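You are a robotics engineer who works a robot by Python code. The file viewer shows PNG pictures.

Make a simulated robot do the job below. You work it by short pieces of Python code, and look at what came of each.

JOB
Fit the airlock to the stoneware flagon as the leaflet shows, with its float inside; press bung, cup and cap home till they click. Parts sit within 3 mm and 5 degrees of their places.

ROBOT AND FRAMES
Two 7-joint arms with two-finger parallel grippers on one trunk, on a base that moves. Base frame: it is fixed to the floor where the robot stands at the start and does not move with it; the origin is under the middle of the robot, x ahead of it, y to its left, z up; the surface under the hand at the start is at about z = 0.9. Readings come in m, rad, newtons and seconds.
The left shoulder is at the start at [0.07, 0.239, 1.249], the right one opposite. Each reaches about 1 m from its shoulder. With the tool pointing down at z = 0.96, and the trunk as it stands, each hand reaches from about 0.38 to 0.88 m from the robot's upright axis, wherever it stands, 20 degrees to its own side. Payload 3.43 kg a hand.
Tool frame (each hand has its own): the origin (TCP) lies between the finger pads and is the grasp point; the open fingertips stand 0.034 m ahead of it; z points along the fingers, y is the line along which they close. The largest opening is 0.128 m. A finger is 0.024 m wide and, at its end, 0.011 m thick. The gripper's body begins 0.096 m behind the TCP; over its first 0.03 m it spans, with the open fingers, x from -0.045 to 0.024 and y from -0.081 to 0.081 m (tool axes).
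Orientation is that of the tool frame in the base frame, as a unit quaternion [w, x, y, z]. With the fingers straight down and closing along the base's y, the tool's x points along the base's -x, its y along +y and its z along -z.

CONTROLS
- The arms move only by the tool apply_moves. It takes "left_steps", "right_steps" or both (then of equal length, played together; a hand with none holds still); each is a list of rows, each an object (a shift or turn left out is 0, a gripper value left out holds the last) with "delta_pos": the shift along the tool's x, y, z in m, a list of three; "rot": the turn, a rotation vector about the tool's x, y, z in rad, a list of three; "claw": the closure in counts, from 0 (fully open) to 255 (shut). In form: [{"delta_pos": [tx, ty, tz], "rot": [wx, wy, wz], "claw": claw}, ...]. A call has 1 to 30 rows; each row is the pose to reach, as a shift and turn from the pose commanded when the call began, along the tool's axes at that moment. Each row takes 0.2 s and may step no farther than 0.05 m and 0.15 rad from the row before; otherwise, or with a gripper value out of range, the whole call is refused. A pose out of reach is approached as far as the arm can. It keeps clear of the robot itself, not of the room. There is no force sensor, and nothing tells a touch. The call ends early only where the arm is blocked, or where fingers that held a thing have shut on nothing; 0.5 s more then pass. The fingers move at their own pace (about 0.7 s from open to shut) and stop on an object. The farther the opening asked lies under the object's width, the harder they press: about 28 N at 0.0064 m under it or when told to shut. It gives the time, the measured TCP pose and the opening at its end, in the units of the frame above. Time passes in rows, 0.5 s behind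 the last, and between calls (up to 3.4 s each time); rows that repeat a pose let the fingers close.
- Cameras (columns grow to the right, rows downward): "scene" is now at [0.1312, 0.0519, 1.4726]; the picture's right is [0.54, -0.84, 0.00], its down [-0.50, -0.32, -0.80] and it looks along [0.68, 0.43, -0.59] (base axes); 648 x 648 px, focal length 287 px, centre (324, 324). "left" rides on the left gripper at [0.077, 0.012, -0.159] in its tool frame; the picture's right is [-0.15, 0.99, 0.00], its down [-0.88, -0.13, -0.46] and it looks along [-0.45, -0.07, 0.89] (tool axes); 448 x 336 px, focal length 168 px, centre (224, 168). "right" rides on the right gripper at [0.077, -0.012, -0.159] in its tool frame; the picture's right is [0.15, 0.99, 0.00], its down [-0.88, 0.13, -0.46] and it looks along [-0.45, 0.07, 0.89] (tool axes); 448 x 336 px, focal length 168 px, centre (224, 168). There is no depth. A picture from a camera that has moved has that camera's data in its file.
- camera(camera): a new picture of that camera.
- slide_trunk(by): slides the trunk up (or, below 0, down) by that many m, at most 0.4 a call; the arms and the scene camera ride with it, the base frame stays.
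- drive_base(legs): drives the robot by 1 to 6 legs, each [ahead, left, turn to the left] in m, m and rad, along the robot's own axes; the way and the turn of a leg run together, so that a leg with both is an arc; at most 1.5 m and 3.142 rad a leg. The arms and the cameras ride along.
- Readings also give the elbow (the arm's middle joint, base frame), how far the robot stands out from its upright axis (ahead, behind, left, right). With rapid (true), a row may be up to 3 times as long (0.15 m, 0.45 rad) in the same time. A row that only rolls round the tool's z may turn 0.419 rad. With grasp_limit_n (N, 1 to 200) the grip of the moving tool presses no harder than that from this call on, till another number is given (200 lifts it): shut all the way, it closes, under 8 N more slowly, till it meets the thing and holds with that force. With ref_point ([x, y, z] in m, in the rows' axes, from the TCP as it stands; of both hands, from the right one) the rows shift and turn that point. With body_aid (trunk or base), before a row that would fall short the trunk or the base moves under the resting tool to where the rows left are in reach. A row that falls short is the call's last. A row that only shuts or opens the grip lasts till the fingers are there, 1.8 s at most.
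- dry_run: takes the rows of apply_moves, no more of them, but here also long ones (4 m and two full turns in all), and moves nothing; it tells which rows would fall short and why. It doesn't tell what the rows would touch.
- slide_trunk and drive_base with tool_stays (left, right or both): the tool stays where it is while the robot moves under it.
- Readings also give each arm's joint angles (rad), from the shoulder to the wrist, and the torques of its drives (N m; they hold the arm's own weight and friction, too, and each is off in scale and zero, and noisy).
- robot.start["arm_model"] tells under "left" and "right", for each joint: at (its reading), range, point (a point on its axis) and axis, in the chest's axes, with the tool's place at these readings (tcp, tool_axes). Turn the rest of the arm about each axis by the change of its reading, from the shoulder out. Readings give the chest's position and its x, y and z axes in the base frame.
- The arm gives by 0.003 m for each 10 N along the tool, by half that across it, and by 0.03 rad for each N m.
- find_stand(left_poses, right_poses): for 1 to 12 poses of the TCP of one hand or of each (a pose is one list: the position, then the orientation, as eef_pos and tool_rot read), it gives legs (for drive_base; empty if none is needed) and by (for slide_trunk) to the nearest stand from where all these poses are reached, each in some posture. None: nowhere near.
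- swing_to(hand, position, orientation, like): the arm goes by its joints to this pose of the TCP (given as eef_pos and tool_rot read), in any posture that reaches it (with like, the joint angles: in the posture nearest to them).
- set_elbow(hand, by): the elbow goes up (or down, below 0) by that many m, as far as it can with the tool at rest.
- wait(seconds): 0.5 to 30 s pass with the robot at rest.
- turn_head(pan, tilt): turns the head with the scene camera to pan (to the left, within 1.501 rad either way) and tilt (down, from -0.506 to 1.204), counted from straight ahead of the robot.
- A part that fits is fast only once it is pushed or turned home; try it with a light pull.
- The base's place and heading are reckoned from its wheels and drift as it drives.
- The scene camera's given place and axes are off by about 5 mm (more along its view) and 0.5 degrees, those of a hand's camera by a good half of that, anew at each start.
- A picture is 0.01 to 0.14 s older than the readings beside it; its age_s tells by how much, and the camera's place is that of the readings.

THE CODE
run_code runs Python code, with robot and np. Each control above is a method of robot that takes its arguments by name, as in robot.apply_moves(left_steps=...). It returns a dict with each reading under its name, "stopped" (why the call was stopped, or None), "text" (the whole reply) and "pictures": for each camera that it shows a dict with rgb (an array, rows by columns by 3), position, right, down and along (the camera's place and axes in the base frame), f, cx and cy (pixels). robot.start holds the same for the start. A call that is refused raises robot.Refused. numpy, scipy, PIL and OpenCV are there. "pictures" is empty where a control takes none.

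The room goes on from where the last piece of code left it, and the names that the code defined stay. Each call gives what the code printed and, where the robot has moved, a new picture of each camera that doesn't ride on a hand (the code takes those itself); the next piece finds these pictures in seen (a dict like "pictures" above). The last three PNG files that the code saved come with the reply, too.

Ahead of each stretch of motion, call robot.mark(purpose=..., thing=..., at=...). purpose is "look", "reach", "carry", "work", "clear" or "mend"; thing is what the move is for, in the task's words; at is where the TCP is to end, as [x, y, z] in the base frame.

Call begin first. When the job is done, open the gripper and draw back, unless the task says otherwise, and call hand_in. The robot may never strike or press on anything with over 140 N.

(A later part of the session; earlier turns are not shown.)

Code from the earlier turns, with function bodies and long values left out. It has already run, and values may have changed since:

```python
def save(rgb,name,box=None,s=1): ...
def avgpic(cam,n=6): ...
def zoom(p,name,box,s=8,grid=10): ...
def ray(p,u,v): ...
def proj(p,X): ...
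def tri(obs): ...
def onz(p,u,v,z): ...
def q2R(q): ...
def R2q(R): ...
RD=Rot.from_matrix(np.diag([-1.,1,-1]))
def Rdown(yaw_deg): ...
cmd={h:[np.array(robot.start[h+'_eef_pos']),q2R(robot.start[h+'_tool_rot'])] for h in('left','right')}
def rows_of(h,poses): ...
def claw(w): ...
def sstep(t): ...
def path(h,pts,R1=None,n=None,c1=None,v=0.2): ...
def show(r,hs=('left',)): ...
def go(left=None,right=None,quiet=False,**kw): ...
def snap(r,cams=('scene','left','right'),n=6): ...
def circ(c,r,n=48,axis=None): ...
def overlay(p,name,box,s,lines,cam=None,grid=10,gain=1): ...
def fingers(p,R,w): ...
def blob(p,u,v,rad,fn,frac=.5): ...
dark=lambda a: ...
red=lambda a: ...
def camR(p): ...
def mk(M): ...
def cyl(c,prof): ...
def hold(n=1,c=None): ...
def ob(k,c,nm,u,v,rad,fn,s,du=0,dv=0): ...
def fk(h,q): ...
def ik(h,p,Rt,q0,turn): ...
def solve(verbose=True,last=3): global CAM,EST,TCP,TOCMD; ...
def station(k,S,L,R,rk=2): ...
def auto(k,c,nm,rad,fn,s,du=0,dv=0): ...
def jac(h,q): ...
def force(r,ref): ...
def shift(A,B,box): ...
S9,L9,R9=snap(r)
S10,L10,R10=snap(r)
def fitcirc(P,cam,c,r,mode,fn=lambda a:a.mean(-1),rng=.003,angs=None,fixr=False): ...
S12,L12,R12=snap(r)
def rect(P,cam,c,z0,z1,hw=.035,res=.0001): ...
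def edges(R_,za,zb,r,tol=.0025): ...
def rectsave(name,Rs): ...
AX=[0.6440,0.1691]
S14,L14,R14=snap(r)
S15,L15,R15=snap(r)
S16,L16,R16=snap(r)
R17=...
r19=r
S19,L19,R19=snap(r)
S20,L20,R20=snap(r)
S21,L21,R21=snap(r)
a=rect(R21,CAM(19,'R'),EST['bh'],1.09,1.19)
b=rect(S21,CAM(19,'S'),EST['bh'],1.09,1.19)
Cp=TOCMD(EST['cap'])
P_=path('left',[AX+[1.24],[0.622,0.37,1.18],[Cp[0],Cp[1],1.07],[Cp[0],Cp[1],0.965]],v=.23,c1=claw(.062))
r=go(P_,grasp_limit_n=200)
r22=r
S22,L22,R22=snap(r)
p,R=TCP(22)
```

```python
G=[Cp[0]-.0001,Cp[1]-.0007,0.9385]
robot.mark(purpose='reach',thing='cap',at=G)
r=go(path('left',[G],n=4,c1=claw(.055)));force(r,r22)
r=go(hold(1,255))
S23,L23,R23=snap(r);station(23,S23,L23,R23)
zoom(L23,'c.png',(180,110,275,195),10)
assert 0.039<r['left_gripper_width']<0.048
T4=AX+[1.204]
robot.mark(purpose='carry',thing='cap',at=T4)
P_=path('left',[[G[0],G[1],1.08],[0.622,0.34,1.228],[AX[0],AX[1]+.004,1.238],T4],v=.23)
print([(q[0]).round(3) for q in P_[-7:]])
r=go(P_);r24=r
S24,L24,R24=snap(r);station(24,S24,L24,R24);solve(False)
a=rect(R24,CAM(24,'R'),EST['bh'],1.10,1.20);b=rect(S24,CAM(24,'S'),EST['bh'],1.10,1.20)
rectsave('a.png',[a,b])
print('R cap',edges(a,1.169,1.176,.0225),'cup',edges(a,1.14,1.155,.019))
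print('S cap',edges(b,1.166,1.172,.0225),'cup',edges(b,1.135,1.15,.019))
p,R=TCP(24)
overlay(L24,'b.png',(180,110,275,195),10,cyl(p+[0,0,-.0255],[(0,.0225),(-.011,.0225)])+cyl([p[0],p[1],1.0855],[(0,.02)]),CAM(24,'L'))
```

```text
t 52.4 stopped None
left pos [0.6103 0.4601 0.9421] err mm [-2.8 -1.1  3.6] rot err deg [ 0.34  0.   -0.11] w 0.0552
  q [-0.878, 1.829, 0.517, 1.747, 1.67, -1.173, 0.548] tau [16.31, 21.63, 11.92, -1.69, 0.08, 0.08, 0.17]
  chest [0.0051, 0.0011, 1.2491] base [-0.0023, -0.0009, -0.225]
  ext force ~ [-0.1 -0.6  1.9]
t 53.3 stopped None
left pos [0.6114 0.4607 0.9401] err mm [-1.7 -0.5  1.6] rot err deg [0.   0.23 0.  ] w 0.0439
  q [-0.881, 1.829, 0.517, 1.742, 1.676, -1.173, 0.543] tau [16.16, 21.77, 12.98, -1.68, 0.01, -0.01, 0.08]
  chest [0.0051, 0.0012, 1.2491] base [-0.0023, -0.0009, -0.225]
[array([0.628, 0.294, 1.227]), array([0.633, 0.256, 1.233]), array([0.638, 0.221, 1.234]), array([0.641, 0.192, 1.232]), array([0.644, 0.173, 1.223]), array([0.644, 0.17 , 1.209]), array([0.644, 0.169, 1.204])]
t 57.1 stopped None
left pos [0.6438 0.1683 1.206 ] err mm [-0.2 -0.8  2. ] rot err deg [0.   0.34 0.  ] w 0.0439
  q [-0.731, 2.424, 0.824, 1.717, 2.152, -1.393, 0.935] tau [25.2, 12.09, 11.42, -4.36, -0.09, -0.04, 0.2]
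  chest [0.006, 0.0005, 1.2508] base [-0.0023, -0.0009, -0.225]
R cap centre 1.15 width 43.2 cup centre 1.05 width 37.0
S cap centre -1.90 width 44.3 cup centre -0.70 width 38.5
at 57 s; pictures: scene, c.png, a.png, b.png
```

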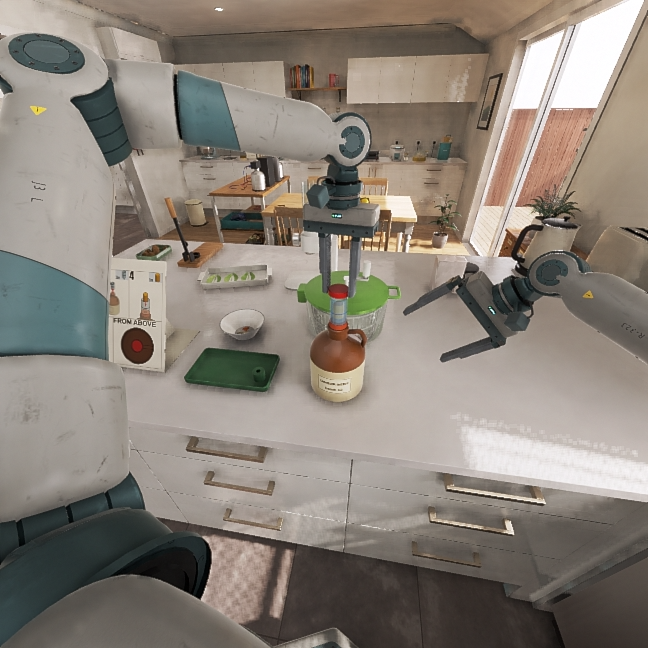

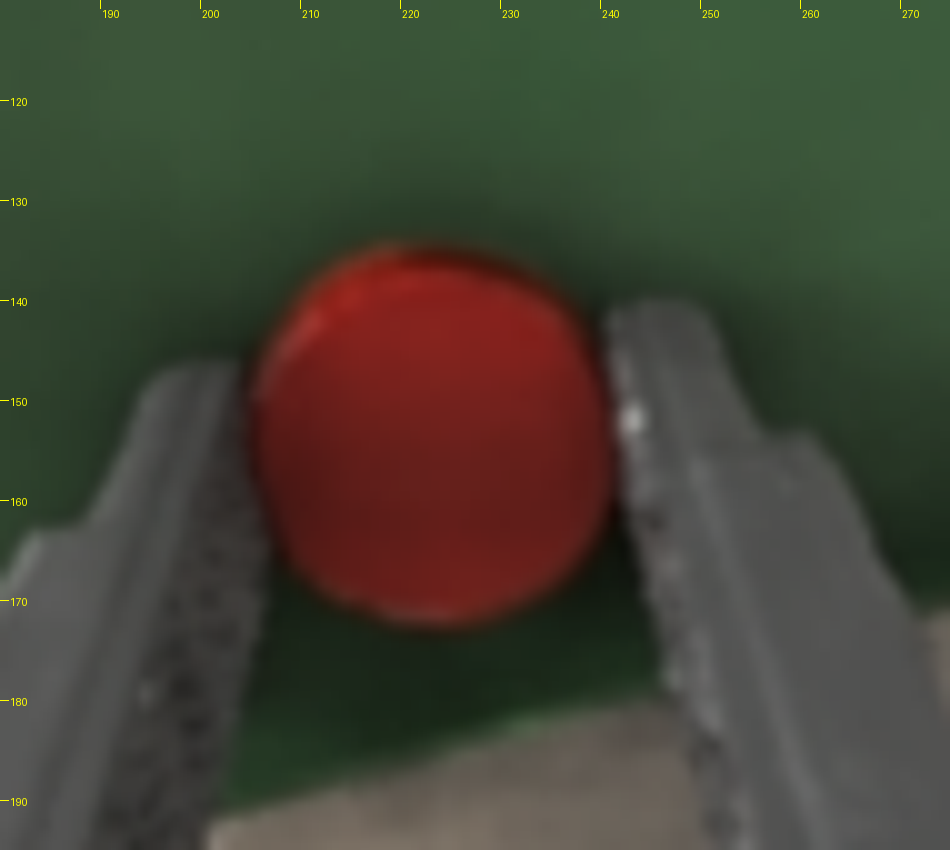

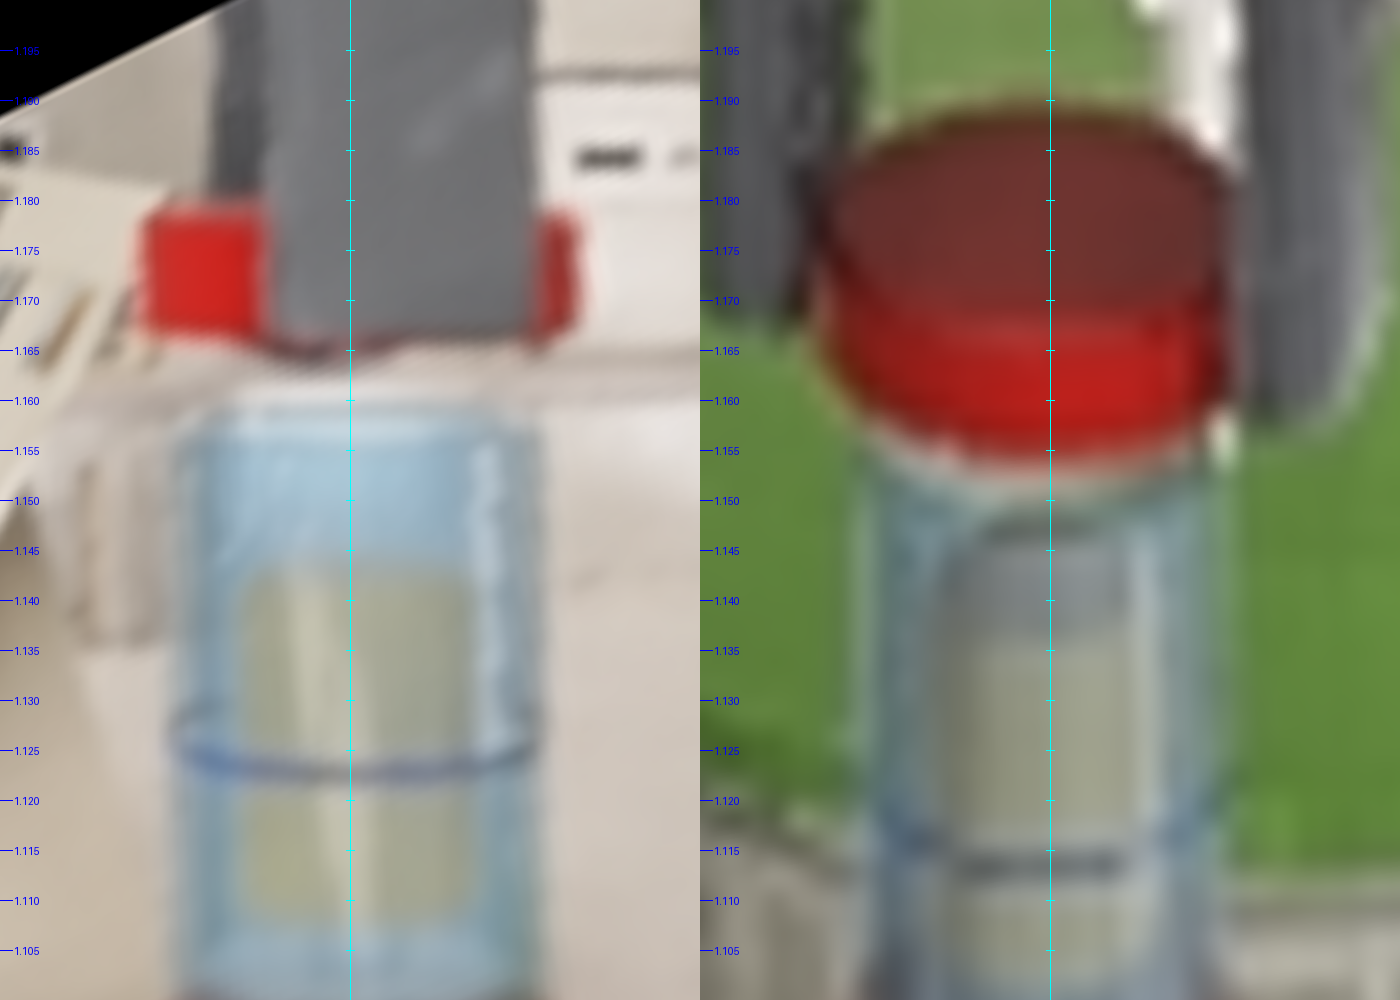

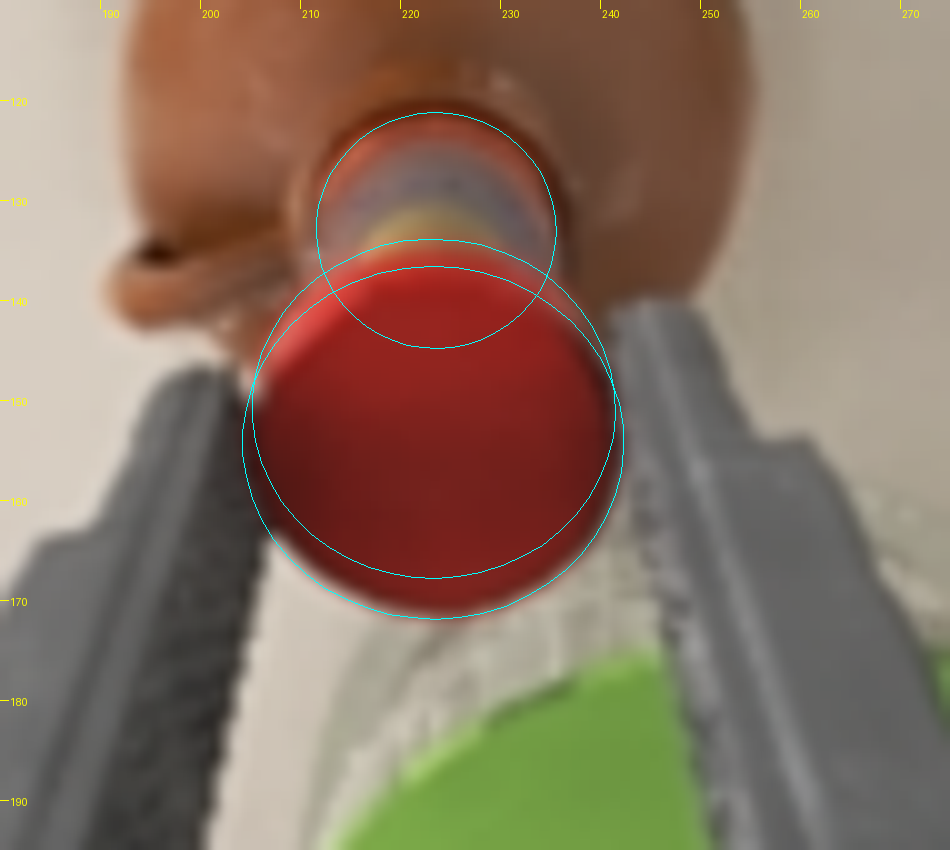

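```python
AX2=[0.6440,0.1688]
robot.mark(purpose='work',thing='cap',at=AX2+[1.183])
r=go(path('left',[AX2+[1.197],AX2+[1.183]],n=6));force(r,r24)
S25,L25,R25=snap(r)
a=rect(R25,CAM(24,'R'),EST['bh'],1.10,1.20);b=rect(S25,CAM(24,'S'),EST['bh'],1.10,1.20)
rectsave('a.png',[a,b])
```

```text
t 58.5 stopped None
left pos [0.6418 0.1691 1.1904] err mm [-2.2  0.3  7.4] rot err deg [0.   0.   0.11] w 0.0439
  q [-0.749, 2.421, 0.81, 1.74, 2.131, -1.356, 0.949] tau [18.01, 12.34, 7.01, -2.78, 0.18, 0.06, 0.06]
  chest [0.0042, -0.0003, 1.251] base [-0.0023, -0.0009, -0.225]
  ext force ~ [ 0.   0.7 13.6]
at 59 s; pictures: scene, a.png
```

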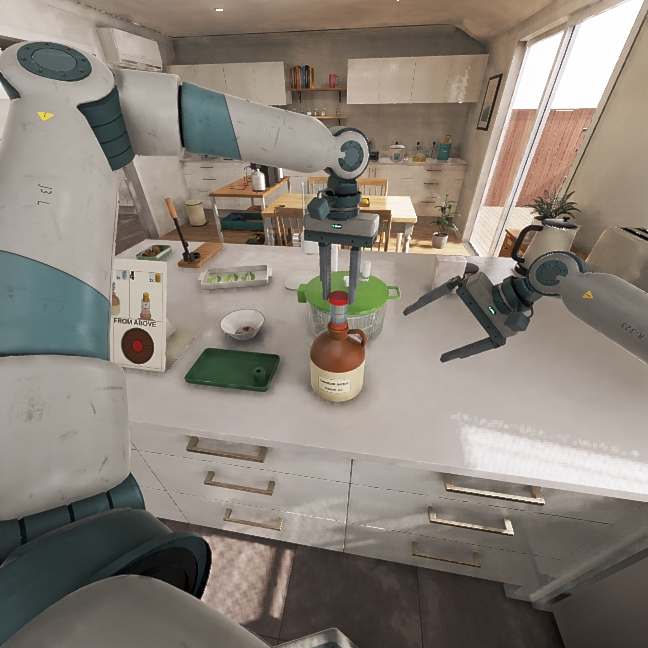

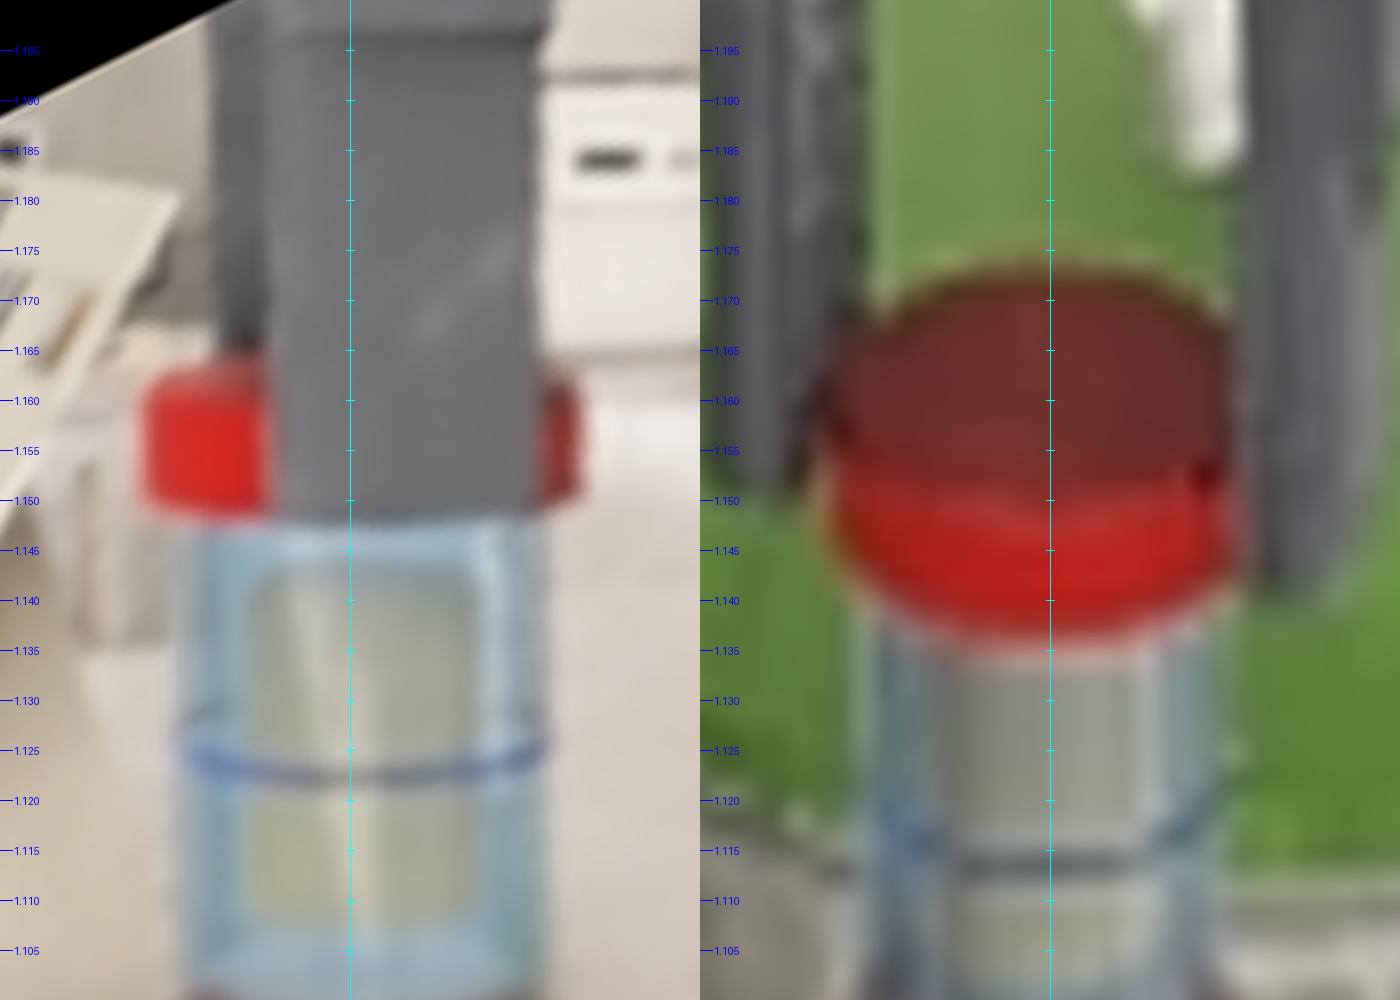

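```python
robot.mark(purpose='work',thing='cap',at=AX2+[1.1795])
r=go(path('left',[AX2+[1.1795]],n=2));force(r,r24)
S26,L26,R26=snap(r)
zn=r['left_eef_pos'][2]-.0022
robot.mark(purpose='work',thing='cap (light pull)',at=AX2+[zn+.003])
r=go(path('left',[AX2+[zn+.003]],n=4));force(r,r24)
S27,L27,R27=snap(r)
for A_,B_ in((R25,R26),(R26,R27)):
    print('neck',shift(A_,B_,(300,60,328,100)),'cup line',shift(A_,B_,(350,64,378,100)),'cap',shift(A_,B_,(392,62,418,78)))
print('cap in hand',shift(L24,L27,(205,155,242,178)))
a=rect(R26,CAM(24,'R'),EST['bh'],1.07,1.18);b=rect(R27,CAM(24,'R'),EST['bh'],1.07,1.18)
rectsave('a.png',[a,b])
```

```text
t 59.2 stopped None
left pos [0.6408 0.1678 1.1877] err mm [-3.2 -1.   8.2] rot err deg [-0.11  0.11  0.11] w 0.0439
  q [-0.752, 2.421, 0.81, 1.738, 2.133, -1.356, 0.946] tau [15.06, 11.87, 5.62, -2.45, 0.0, 0.73, 0.07]
  chest [0.0041, 0.0002, 1.2501] base [-0.0023, -0.0009, -0.223]
  ext force ~ [-2.3  2.4 19.7]
t 60.2 stopped None
left pos [0.6411 0.1678 1.1877] err mm [-2.9 -1.  -0.8] rot err deg [-0.11  0.34  0.11] w 0.0439
  q [-0.75, 2.421, 0.81, 1.737, 2.138, -1.358, 0.946] tau [27.96, 12.76, 11.77, -5.4, -0.46, 0.6, 0.12]
  chest [0.0047, 0.0, 1.2501] base [-0.0023, -0.0009, -0.225]
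  ext force ~ [-2.8  1.  -2.6]
neck [-0.17  0.26] cup line [-0.79  0.31] cap [-0.82  0.17]
neck [ 0.38 -0.59] cup line [ 0.72 -0.77] cap [ 0.68 -0.71]
cap in hand [0.22 0.18]
at 60 s; pictures: scene, a.png
```

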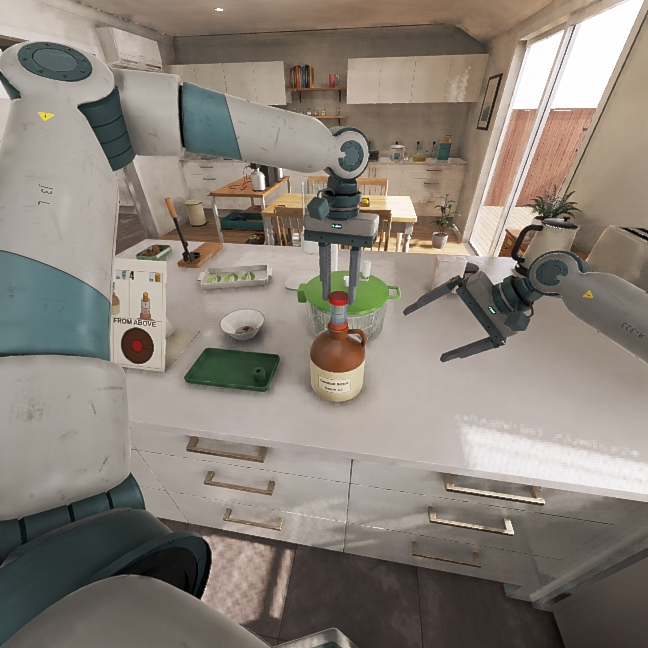

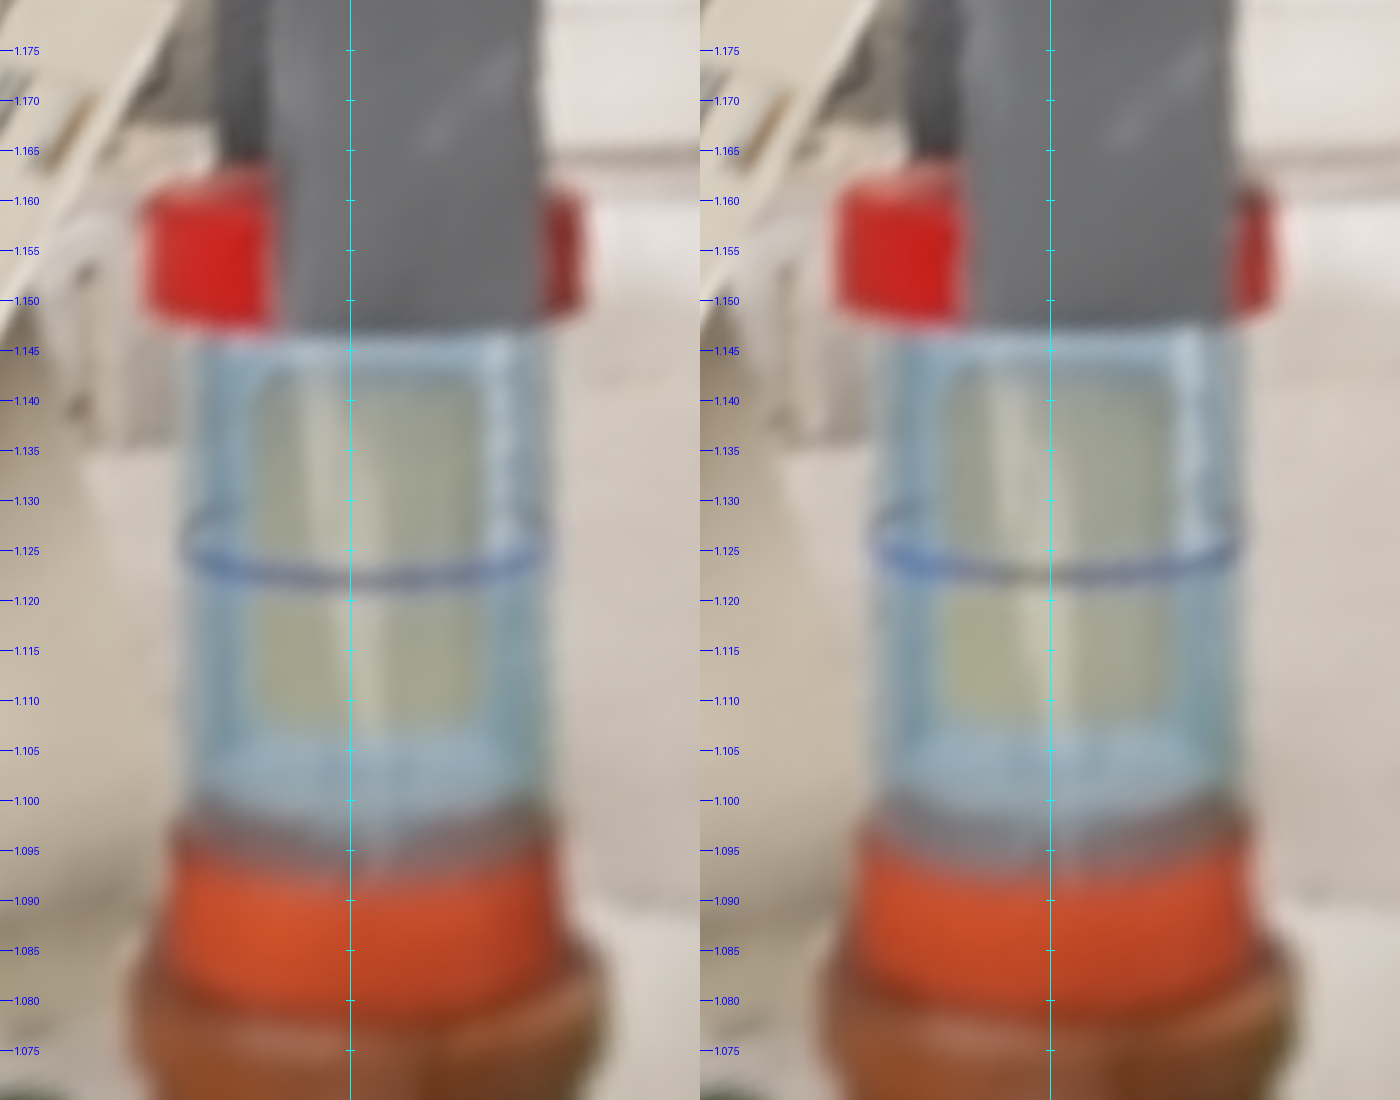

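```python
r=go(path('left',[AX2+[zn+.0047]],n=2));force(r,r24)
S28,L28,R28=snap(r)
A_,B_=R27,R28
print('neck',shift(A_,B_,(300,60,328,100)),'cup line',shift(A_,B_,(350,64,378,100)),'cap',shift(A_,B_,(392,62,418,78)))
a=rect(R27,CAM(24,'R'),EST['bh'],1.07,1.18);b=rect(R28,CAM(24,'R'),EST['bh'],1.07,1.18)
rectsave('a.png',[a,b])
```

```text
t 60.7 stopped None
left pos [0.6412 0.1679 1.1877] err mm [-2.8 -0.9 -2.5] rot err deg [-0.11  0.34  0.11] w 0.0439
  q [-0.749, 2.421, 0.81, 1.738, 2.138, -1.358, 0.946] tau [29.7, 13.58, 13.55, -6.08, -0.35, 0.25, 0.11]
  chest [0.005, 0.0, 1.2503] base [-0.0023, -0.0009, -0.225]
  ext force ~ [-1.5  0.4 -7.6]
neck [-0.1  -0.09] cup line [-0.19 -0.05] cap [-0.1  -0.05]
at 61 s; pictures: scene, a.png
```

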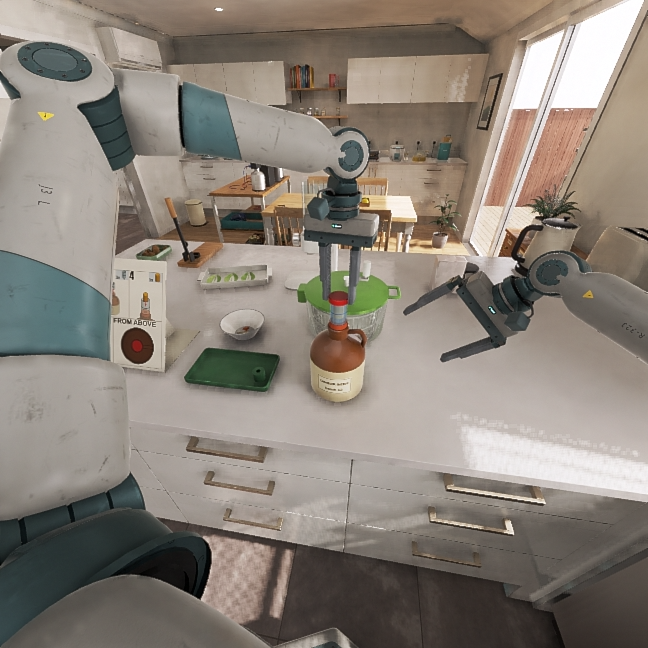

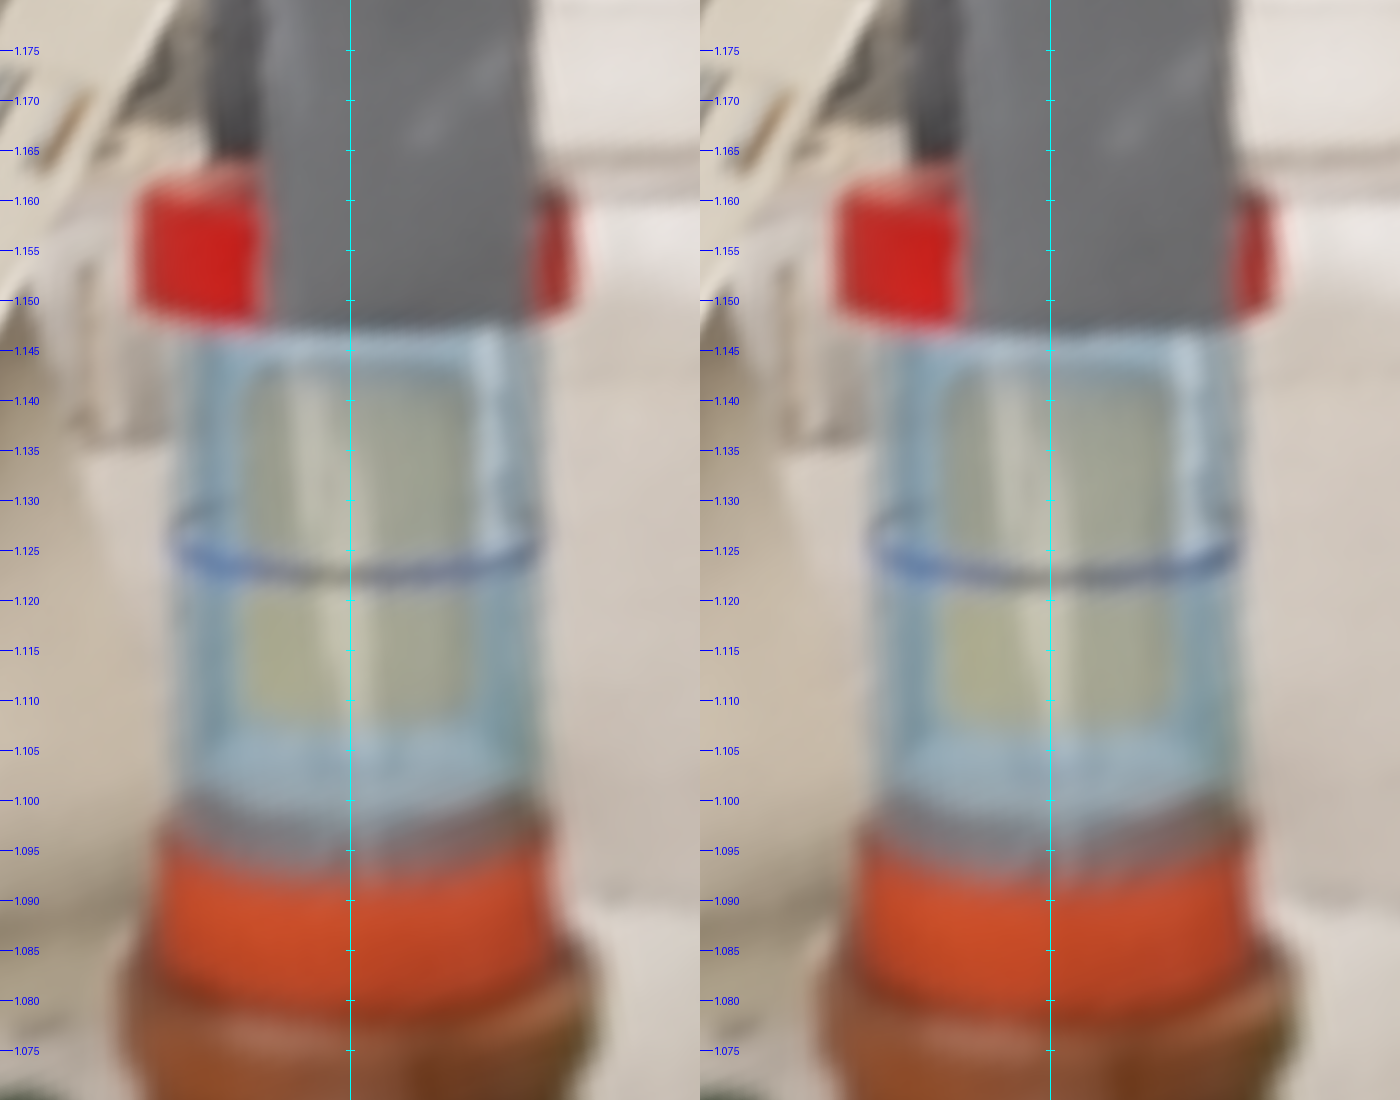

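```python
E=[0.575,0.29,1.29]
robot.mark(purpose='clear',thing='cap',at=E)
go([(np.array(AX2+[1.1875]),RD,None),(np.array(AX2+[1.1875]),RD,claw(0.064))],quiet=True)
P_=path('left',[AX2+[1.275],E],c1=0,v=.2)
assert 'every row' in robot.dry_run(left_steps=rows_of('left',P_))['text']
r=go(P_)
S29,L29,R29=snap(r)
a=rect(R29,CAM(24,'R'),EST['bh'],1.065,1.18);b=rect(S29,CAM(24,'S'),EST['bh'],1.065,1.18)
rectsave('a.png',[a,b])
for n,v in(('R',a),('S',b)):
    print(n,'| neck',edges(v,1.076,1.081,.024),'| bung',edges(v,1.091,1.096,.02),'| cup low',edges(v,1.106,1.118,.019),'| cup high',edges(v,1.132,1.142,.019),'| cap',edges(v,1.152,1.159,.022))
    y=(np.repeat((v[0][...,0]-v[0][...,2])[...,None],3,-1),)+v[1:]
    print('   float low',edges(y,1.110,1.118,.012,.004),'high',edges(y,1.131,1.139,.012,.004))
save(L29['rgb'][::-1,::-1],'b.png',None,2)
```

```text
t 63.4 stopped None
left pos [0.5741 0.2882 1.2906] err mm [-0.9 -1.8  0.6] rot err deg [0.   0.   0.23] w 0.1257
  q [-0.436, 2.183, 0.773, 1.798, 2.162, -1.663, 0.84] tau [17.93, 22.17, 11.09, -4.26, 0.15, -0.1, 0.11]
  chest [0.0049, 0.0006, 1.2499] base [-0.0023, -0.0009, -0.225]
R | neck centre 1.00 width 47.7 | bung centre 0.95 width 39.4 | cup low centre 1.10 width 37.1 | cup high centre 1.65 width 36.4 | cap centre 0.65 width 43.6
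   float low centre 1.05 width 23.2 high centre 1.00 width 23.3
S | neck centre -0.05 width 46.8 | bung centre 0.15 width 39.6 | cup low centre 1.35 width 35.8 | cup high centre -0.35 width 39.0 | cap centre -0.05 width 43.0
   float low centre -0.65 width 22.0 high centre 0.80 width 21.7
at 63 s; pictures: scene, a.png, b.png
```

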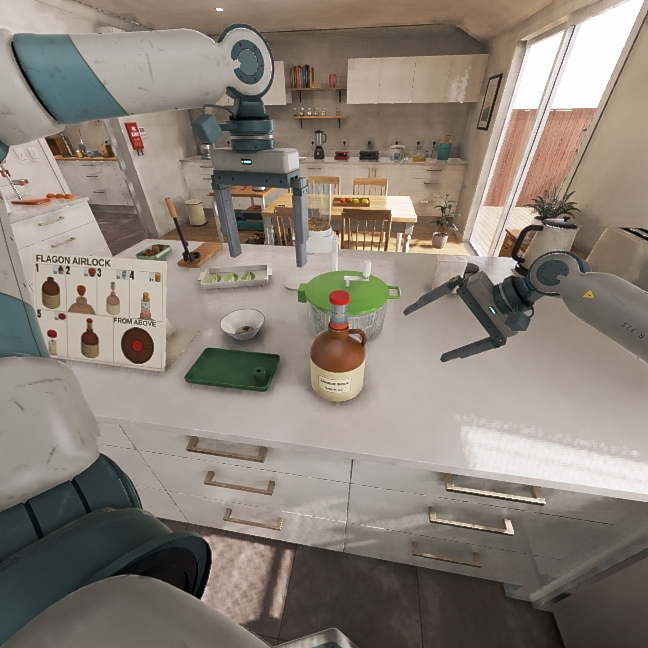

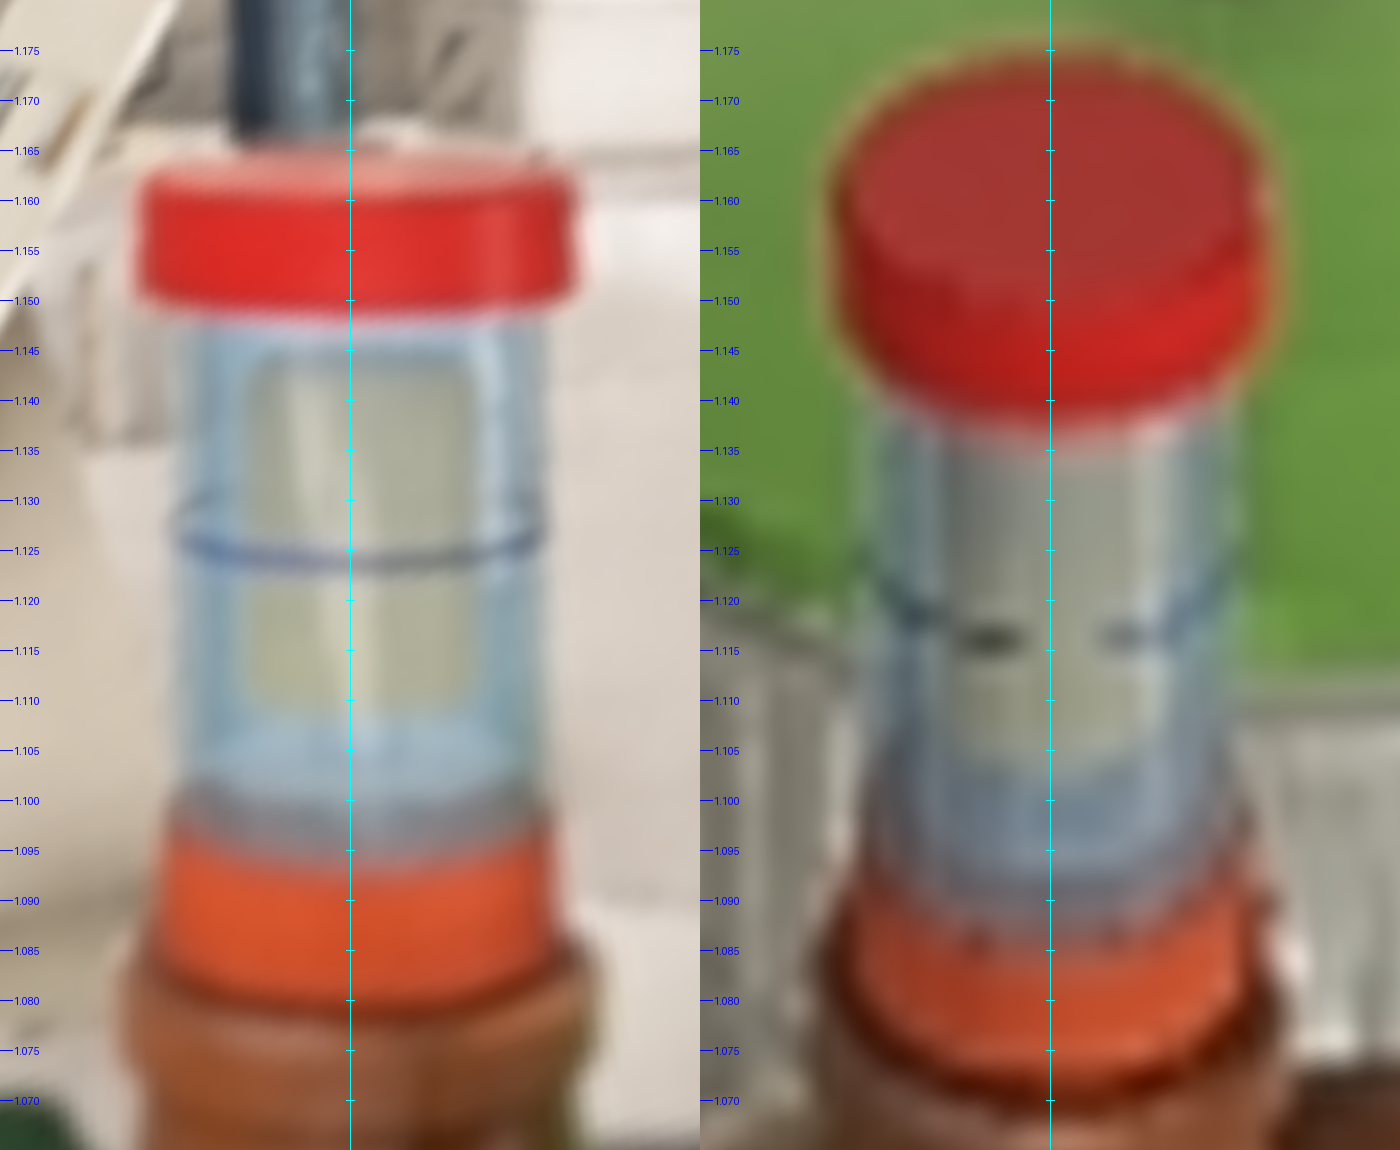

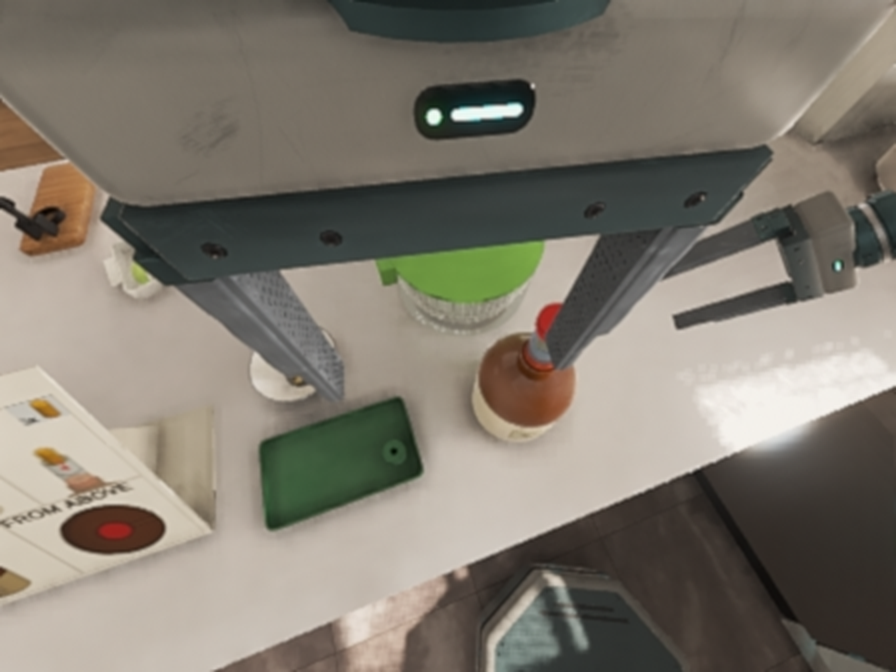

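```python
R30=avgpic('right',10)
def rr_(P): return {'rgb':rect(P,CAM(24,'R'),EST['bh'],1.03,1.18,hw=.05,res=.0005)[0].astype(float)}
def bx(s0,s1,z0,z1): return (int((s0+.05)/.0005),int((1.18-z1)/.0005),int((s1+.05)/.0005),int((1.18-z0)/.0005))
ref=rr_(R17)
print('heights in mm relative to R17 (x, z up)')
for n,P in(('R9',R9),('R10',R10),('R12',R12),('R14',R14),('R15',R15),('R16',R16),('R19',R19),('R21',R21),('R22',R22),('R24',R24),('R25',R25),('R26',R26),('R27',R27),('R28',R28),('R29',R29),('R30',R30)):
    q=rr_(P);f=lambda b:(shift(ref,q,b)*[.5,-.5]).round(2)
    print(n,'neck',f(bx(-.02,.035,1.045,1.072)),'lip',f(bx(.0215,.032,1.065,1.092)),'bung low',f(bx(-.018,.018,1.076,1.087)),'bung/cup',f(bx(-.017,.017,1.088,1.1)),'line',f(bx(-.016,.016,1.117,1.13)))
rectsave('a.png',[rect(P,CAM(24,'R'),EST['bh'],1.055,1.135,hw=.03,res=.00015) for P in(R10,R17,R28,R30)])
```

```text
heights in mm relative to R17 (x, z up)
R9 neck [-0.52  0.22] lip [-0.73  0.12] bung low [ -1.58 -12.94] bung/cup [0.88 0.91] line [2.4 0. ]
R10 neck [0.   0.01] lip [0.   0.01] bung low [-0.04  0.06] bung/cup [0.28 3.44] line [-1.42 -7.26]
R12 neck [ 0.04 -0.2 ] lip [ 0.04 -0.13] bung low [ 0.12 -0.1 ] bung/cup [0.63 2.98] line [-0. -0.]
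R14 neck [ 0.42 -0.36] lip [ 0.4 -0.3] bung low [ 0.2  -0.78] bung/cup [ 1.68 -0.26] line [-0.   -0.01]
R15 neck [ 0.68 -0.3 ] lip [ 0.74 -0.22] bung low [ 0.18 -0.45] bung/cup [ 1.47 -0.07] line [ 0.01 -0.  ]
R16 neck [-0.41  0.38] lip [-0.63  0.4 ] bung low [-1.3  0.1] bung/cup [-0.64  0.3 ] line [-0.6  0. ]
R19 neck [ 0.07 -0.24] lip [ 0.08 -0.2 ] bung low [ 0.35 -0.19] bung/cup [ 0.06 -0.12] line [-0.02 -0.08]
R21 neck [-0.04 -0.07] lip [-0.06  0.04] bung low [-0.15 -0.03] bung/cup [-0.16 -0.06] line [-0.32  0.08]
R22 neck [-0.07  0.16] lip [-0.07  0.2 ] bung low [0.1  0.13] bung/cup [0.05 0.08] line [-0.24  0.16]
R24 neck [ 0.09 -0.18] lip [ 0.11 -0.08] bung low [ 0.36 -0.22] bung/cup [ 0.08 -0.13] line [-0.06  0.  ]
R25 neck [ 0.6  -0.33] lip [ 0.52 -0.22] bung low [-0.04 -0.42] bung/cup [ 0.44 -0.16] line [ 0.37 -0.32]
R26 neck [ 0.89 -0.42] lip [ 0.92 -0.36] bung low [ 0.22 -0.48] bung/cup [ 0.87 -0.48] line [ 0.82 -0.5 ]
R27 neck [ 0.04 -0.16] lip [ 0.04 -0.07] bung low [ 0.02 -0.  ] bung/cup [-0.77 -0.16] line [-0.18 -0.05]
R28 neck [-0.06 -0.31] lip [-0.06 -0.27] bung low [ 0.06 -0.28] bung/cup [-0.82 -0.38] line [-0.09 -0.36]
R29 neck [ 0.28 -0.28] lip [ 0.18 -0.16] bung low [-0.16 -0.05] bung/cup [0.42 1.07] line [0.16 1.08]
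R30 neck [ 0.28 -0.28] lip [ 0.18 -0.16] bung low [-0.16 -0.04] bung/cup [0.42 1.06] line [0.15 1.08]
at 63 s; pictures: a.png
```

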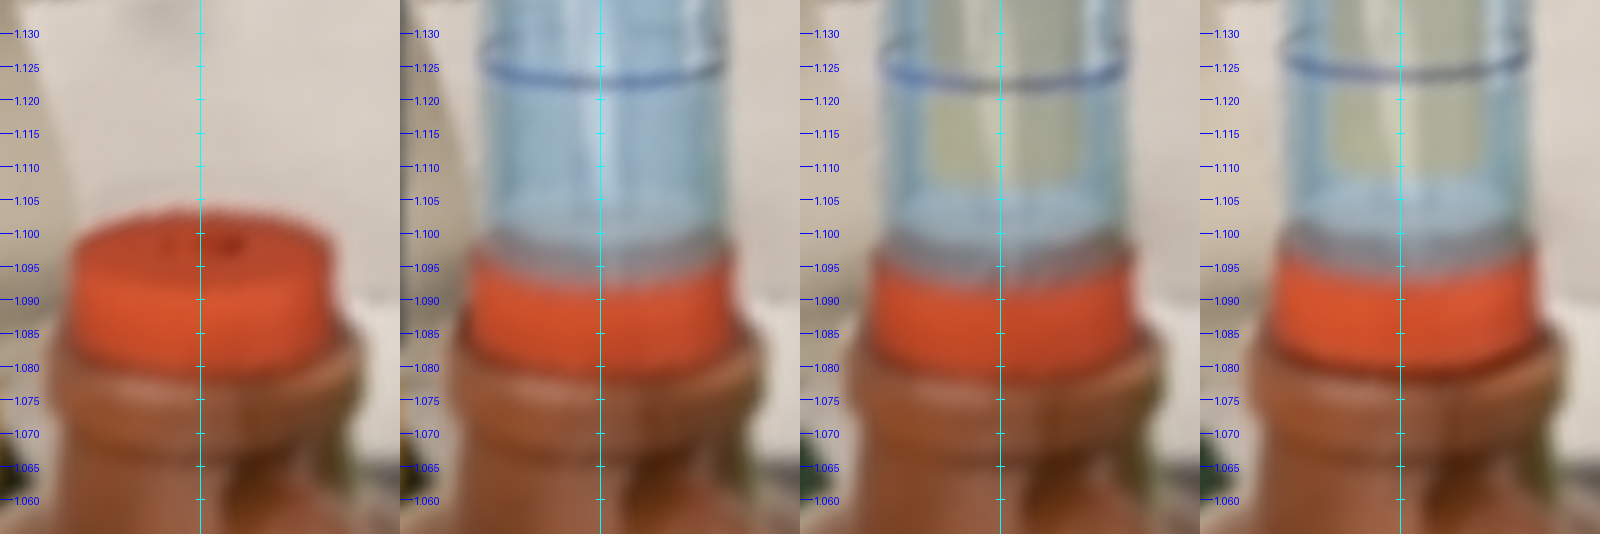

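```python
AX3=[0.6440,0.1690];ZG=1.184
robot.mark(purpose='mend',thing='bung (with cup, float and cap on it)',at=AX3+[ZG])
P_=path('left',[AX3+[1.285],AX3+[1.225],AX3+[ZG]],c1=claw(.058),v=.17)
print([(q[0].round(4),round(q[2])) for q in P_[-6:]])
r=go(P_);r31=r
S31,L31,R31=snap(r);station(31,S31,L31,R31);solve(False)
p,R=TCP(31);print(p)
uv=fitcirc(L31,CAM(31,'L'),[p[0],p[1],1.1625],.022,'fall',red,angs=np.arange(-110,111,5))
p24=TCP(24)[0];print(p24)
uv=fitcirc(L24,CAM(24,'L'),p24+[0,0,-.0245],.022,'fall',red,angs=np.arange(-110,111,5))
overlay(L31,'b.png',(180,110,275,195),10,cyl([p[0],p[1],1.1625],[(0,.0222),(-.012,.0222)]),CAM(31,'L'))
```

```text
[(array([0.6304, 0.1928, 1.2816]), 70), (array([0.6433, 0.1702, 1.2629]), 90), (array([0.644 , 0.169 , 1.2326]), 109), (array([0.644 , 0.169 , 1.2074]), 125), (array([0.644 , 0.169 , 1.1903]), 136), (array([0.644, 0.169, 1.184]), 139)]
t 65.9 stopped None
left pos [0.6419 0.1679 1.1856] err mm [-2.1 -1.1  1.6] rot err deg [0.23 0.11 0.11] w 0.0597
  q [-0.764, 2.412, 0.831, 1.749, 2.115, -1.367, 0.965] tau [25.22, 11.8, 11.23, -4.02, 0.07, 0.13, 0.21]
  chest [0.0062, 0.0015, 1.2505] base [-0.0023, -0.0009, -0.225]
[0.64358855 0.1689879  1.18324914]
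fit [0.6448 0.1698 1.1625] r 0.0211 mad mm 0.11 uv [224.1  157.68]
[0.64358556 0.16910147 1.20324907]
fit [0.6438 0.1693 1.1787] r 0.0211 mad mm 0.19 uv [223.49 155.66]
at 66 s; pictures: scene, b.png
```

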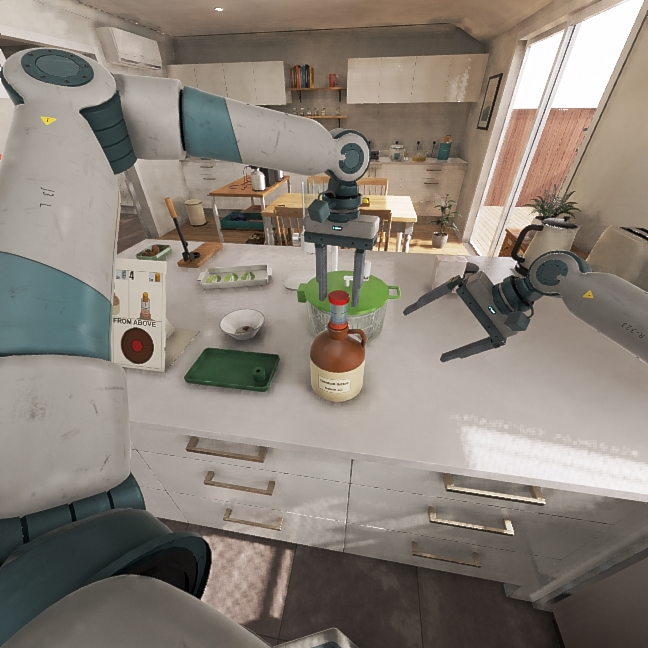

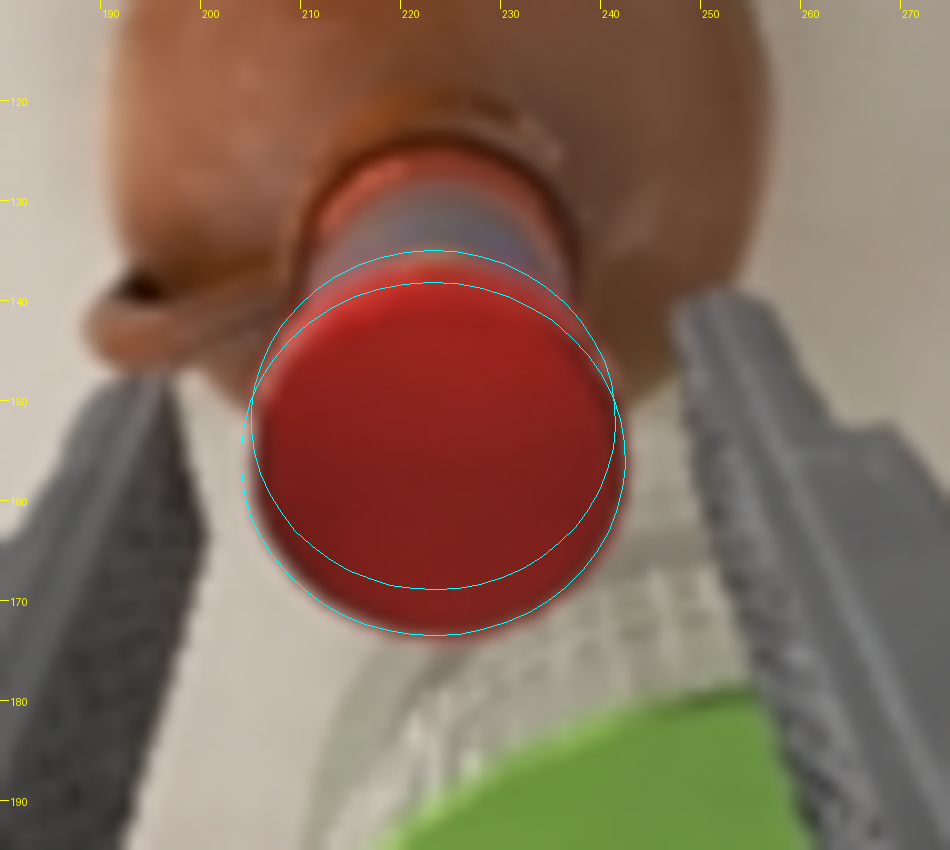

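```python
AX3=[0.6444,0.1696]
r=go([(np.array(AX3+[ZG]),RD,claw(.052)),(np.array(AX3+[ZG]),RD,255)]);force(r,r31)
r=go(path('left',[AX3+[ZG+.0025]],n=2));force(r,r31)
S32,L32,R32=snap(r)
ref2=rr_(R30)
def heights(P,ref=ref2):
    q=rr_(P);f=lambda b:(shift(ref,q,b)*[.5,-.5]).round(2)
    print('neck',f(bx(-.02,.035,1.045,1.072)),'bung/cup',f(bx(-.017,.017,1.088,1.1)),'line',f(bx(-.016,.016,1.117,1.13)),'cap',f(bx(-.024,-.011,1.145,1.156)))
heights(R32)
rectsave('a.png',[rect(P,CAM(24,'R'),EST['bh'],1.055,1.175,hw=.03,res=.00015) for P in(R28,R31,R32)])
```

```text
t 67.2 stopped None
left pos [0.6419 0.1688 1.186 ] err mm [-2.5 -0.8  2. ] rot err deg [-0.11  0.46  0.11] w 0.0436
  q [-0.766, 2.41, 0.833, 1.744, 2.119, -1.37, 0.958] tau [26.01, 11.82, 11.24, -3.55, 0.07, -0.14, 0.19]
  chest [0.0063, 0.0014, 1.2505] base [-0.0023, -0.0009, -0.225]
  ext force ~ [ 0.9 -0.8 -1. ]
t 68.0 stopped None
left pos [0.6439 0.1674 1.1884] err mm [-0.5 -2.2  1.9] rot err deg [0.   0.57 0.11] w 0.0436
  q [-0.764, 2.414, 0.833, 1.737, 2.124, -1.375, 0.956] tau [27.39, 12.79, 12.54, -4.51, -0.03, 0.33, 0.24]
  chest [0.0063, 0.0014, 1.2505] base [-0.0023, -0.0009, -0.225]
  ext force ~ [-0.6  0.6 -3.7]
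neck [-0.24  0.18] bung/cup [0.3  2.44] line [0.06 2.56] cap [0.5  2.79]
at 68 s; pictures: scene, a.png
```

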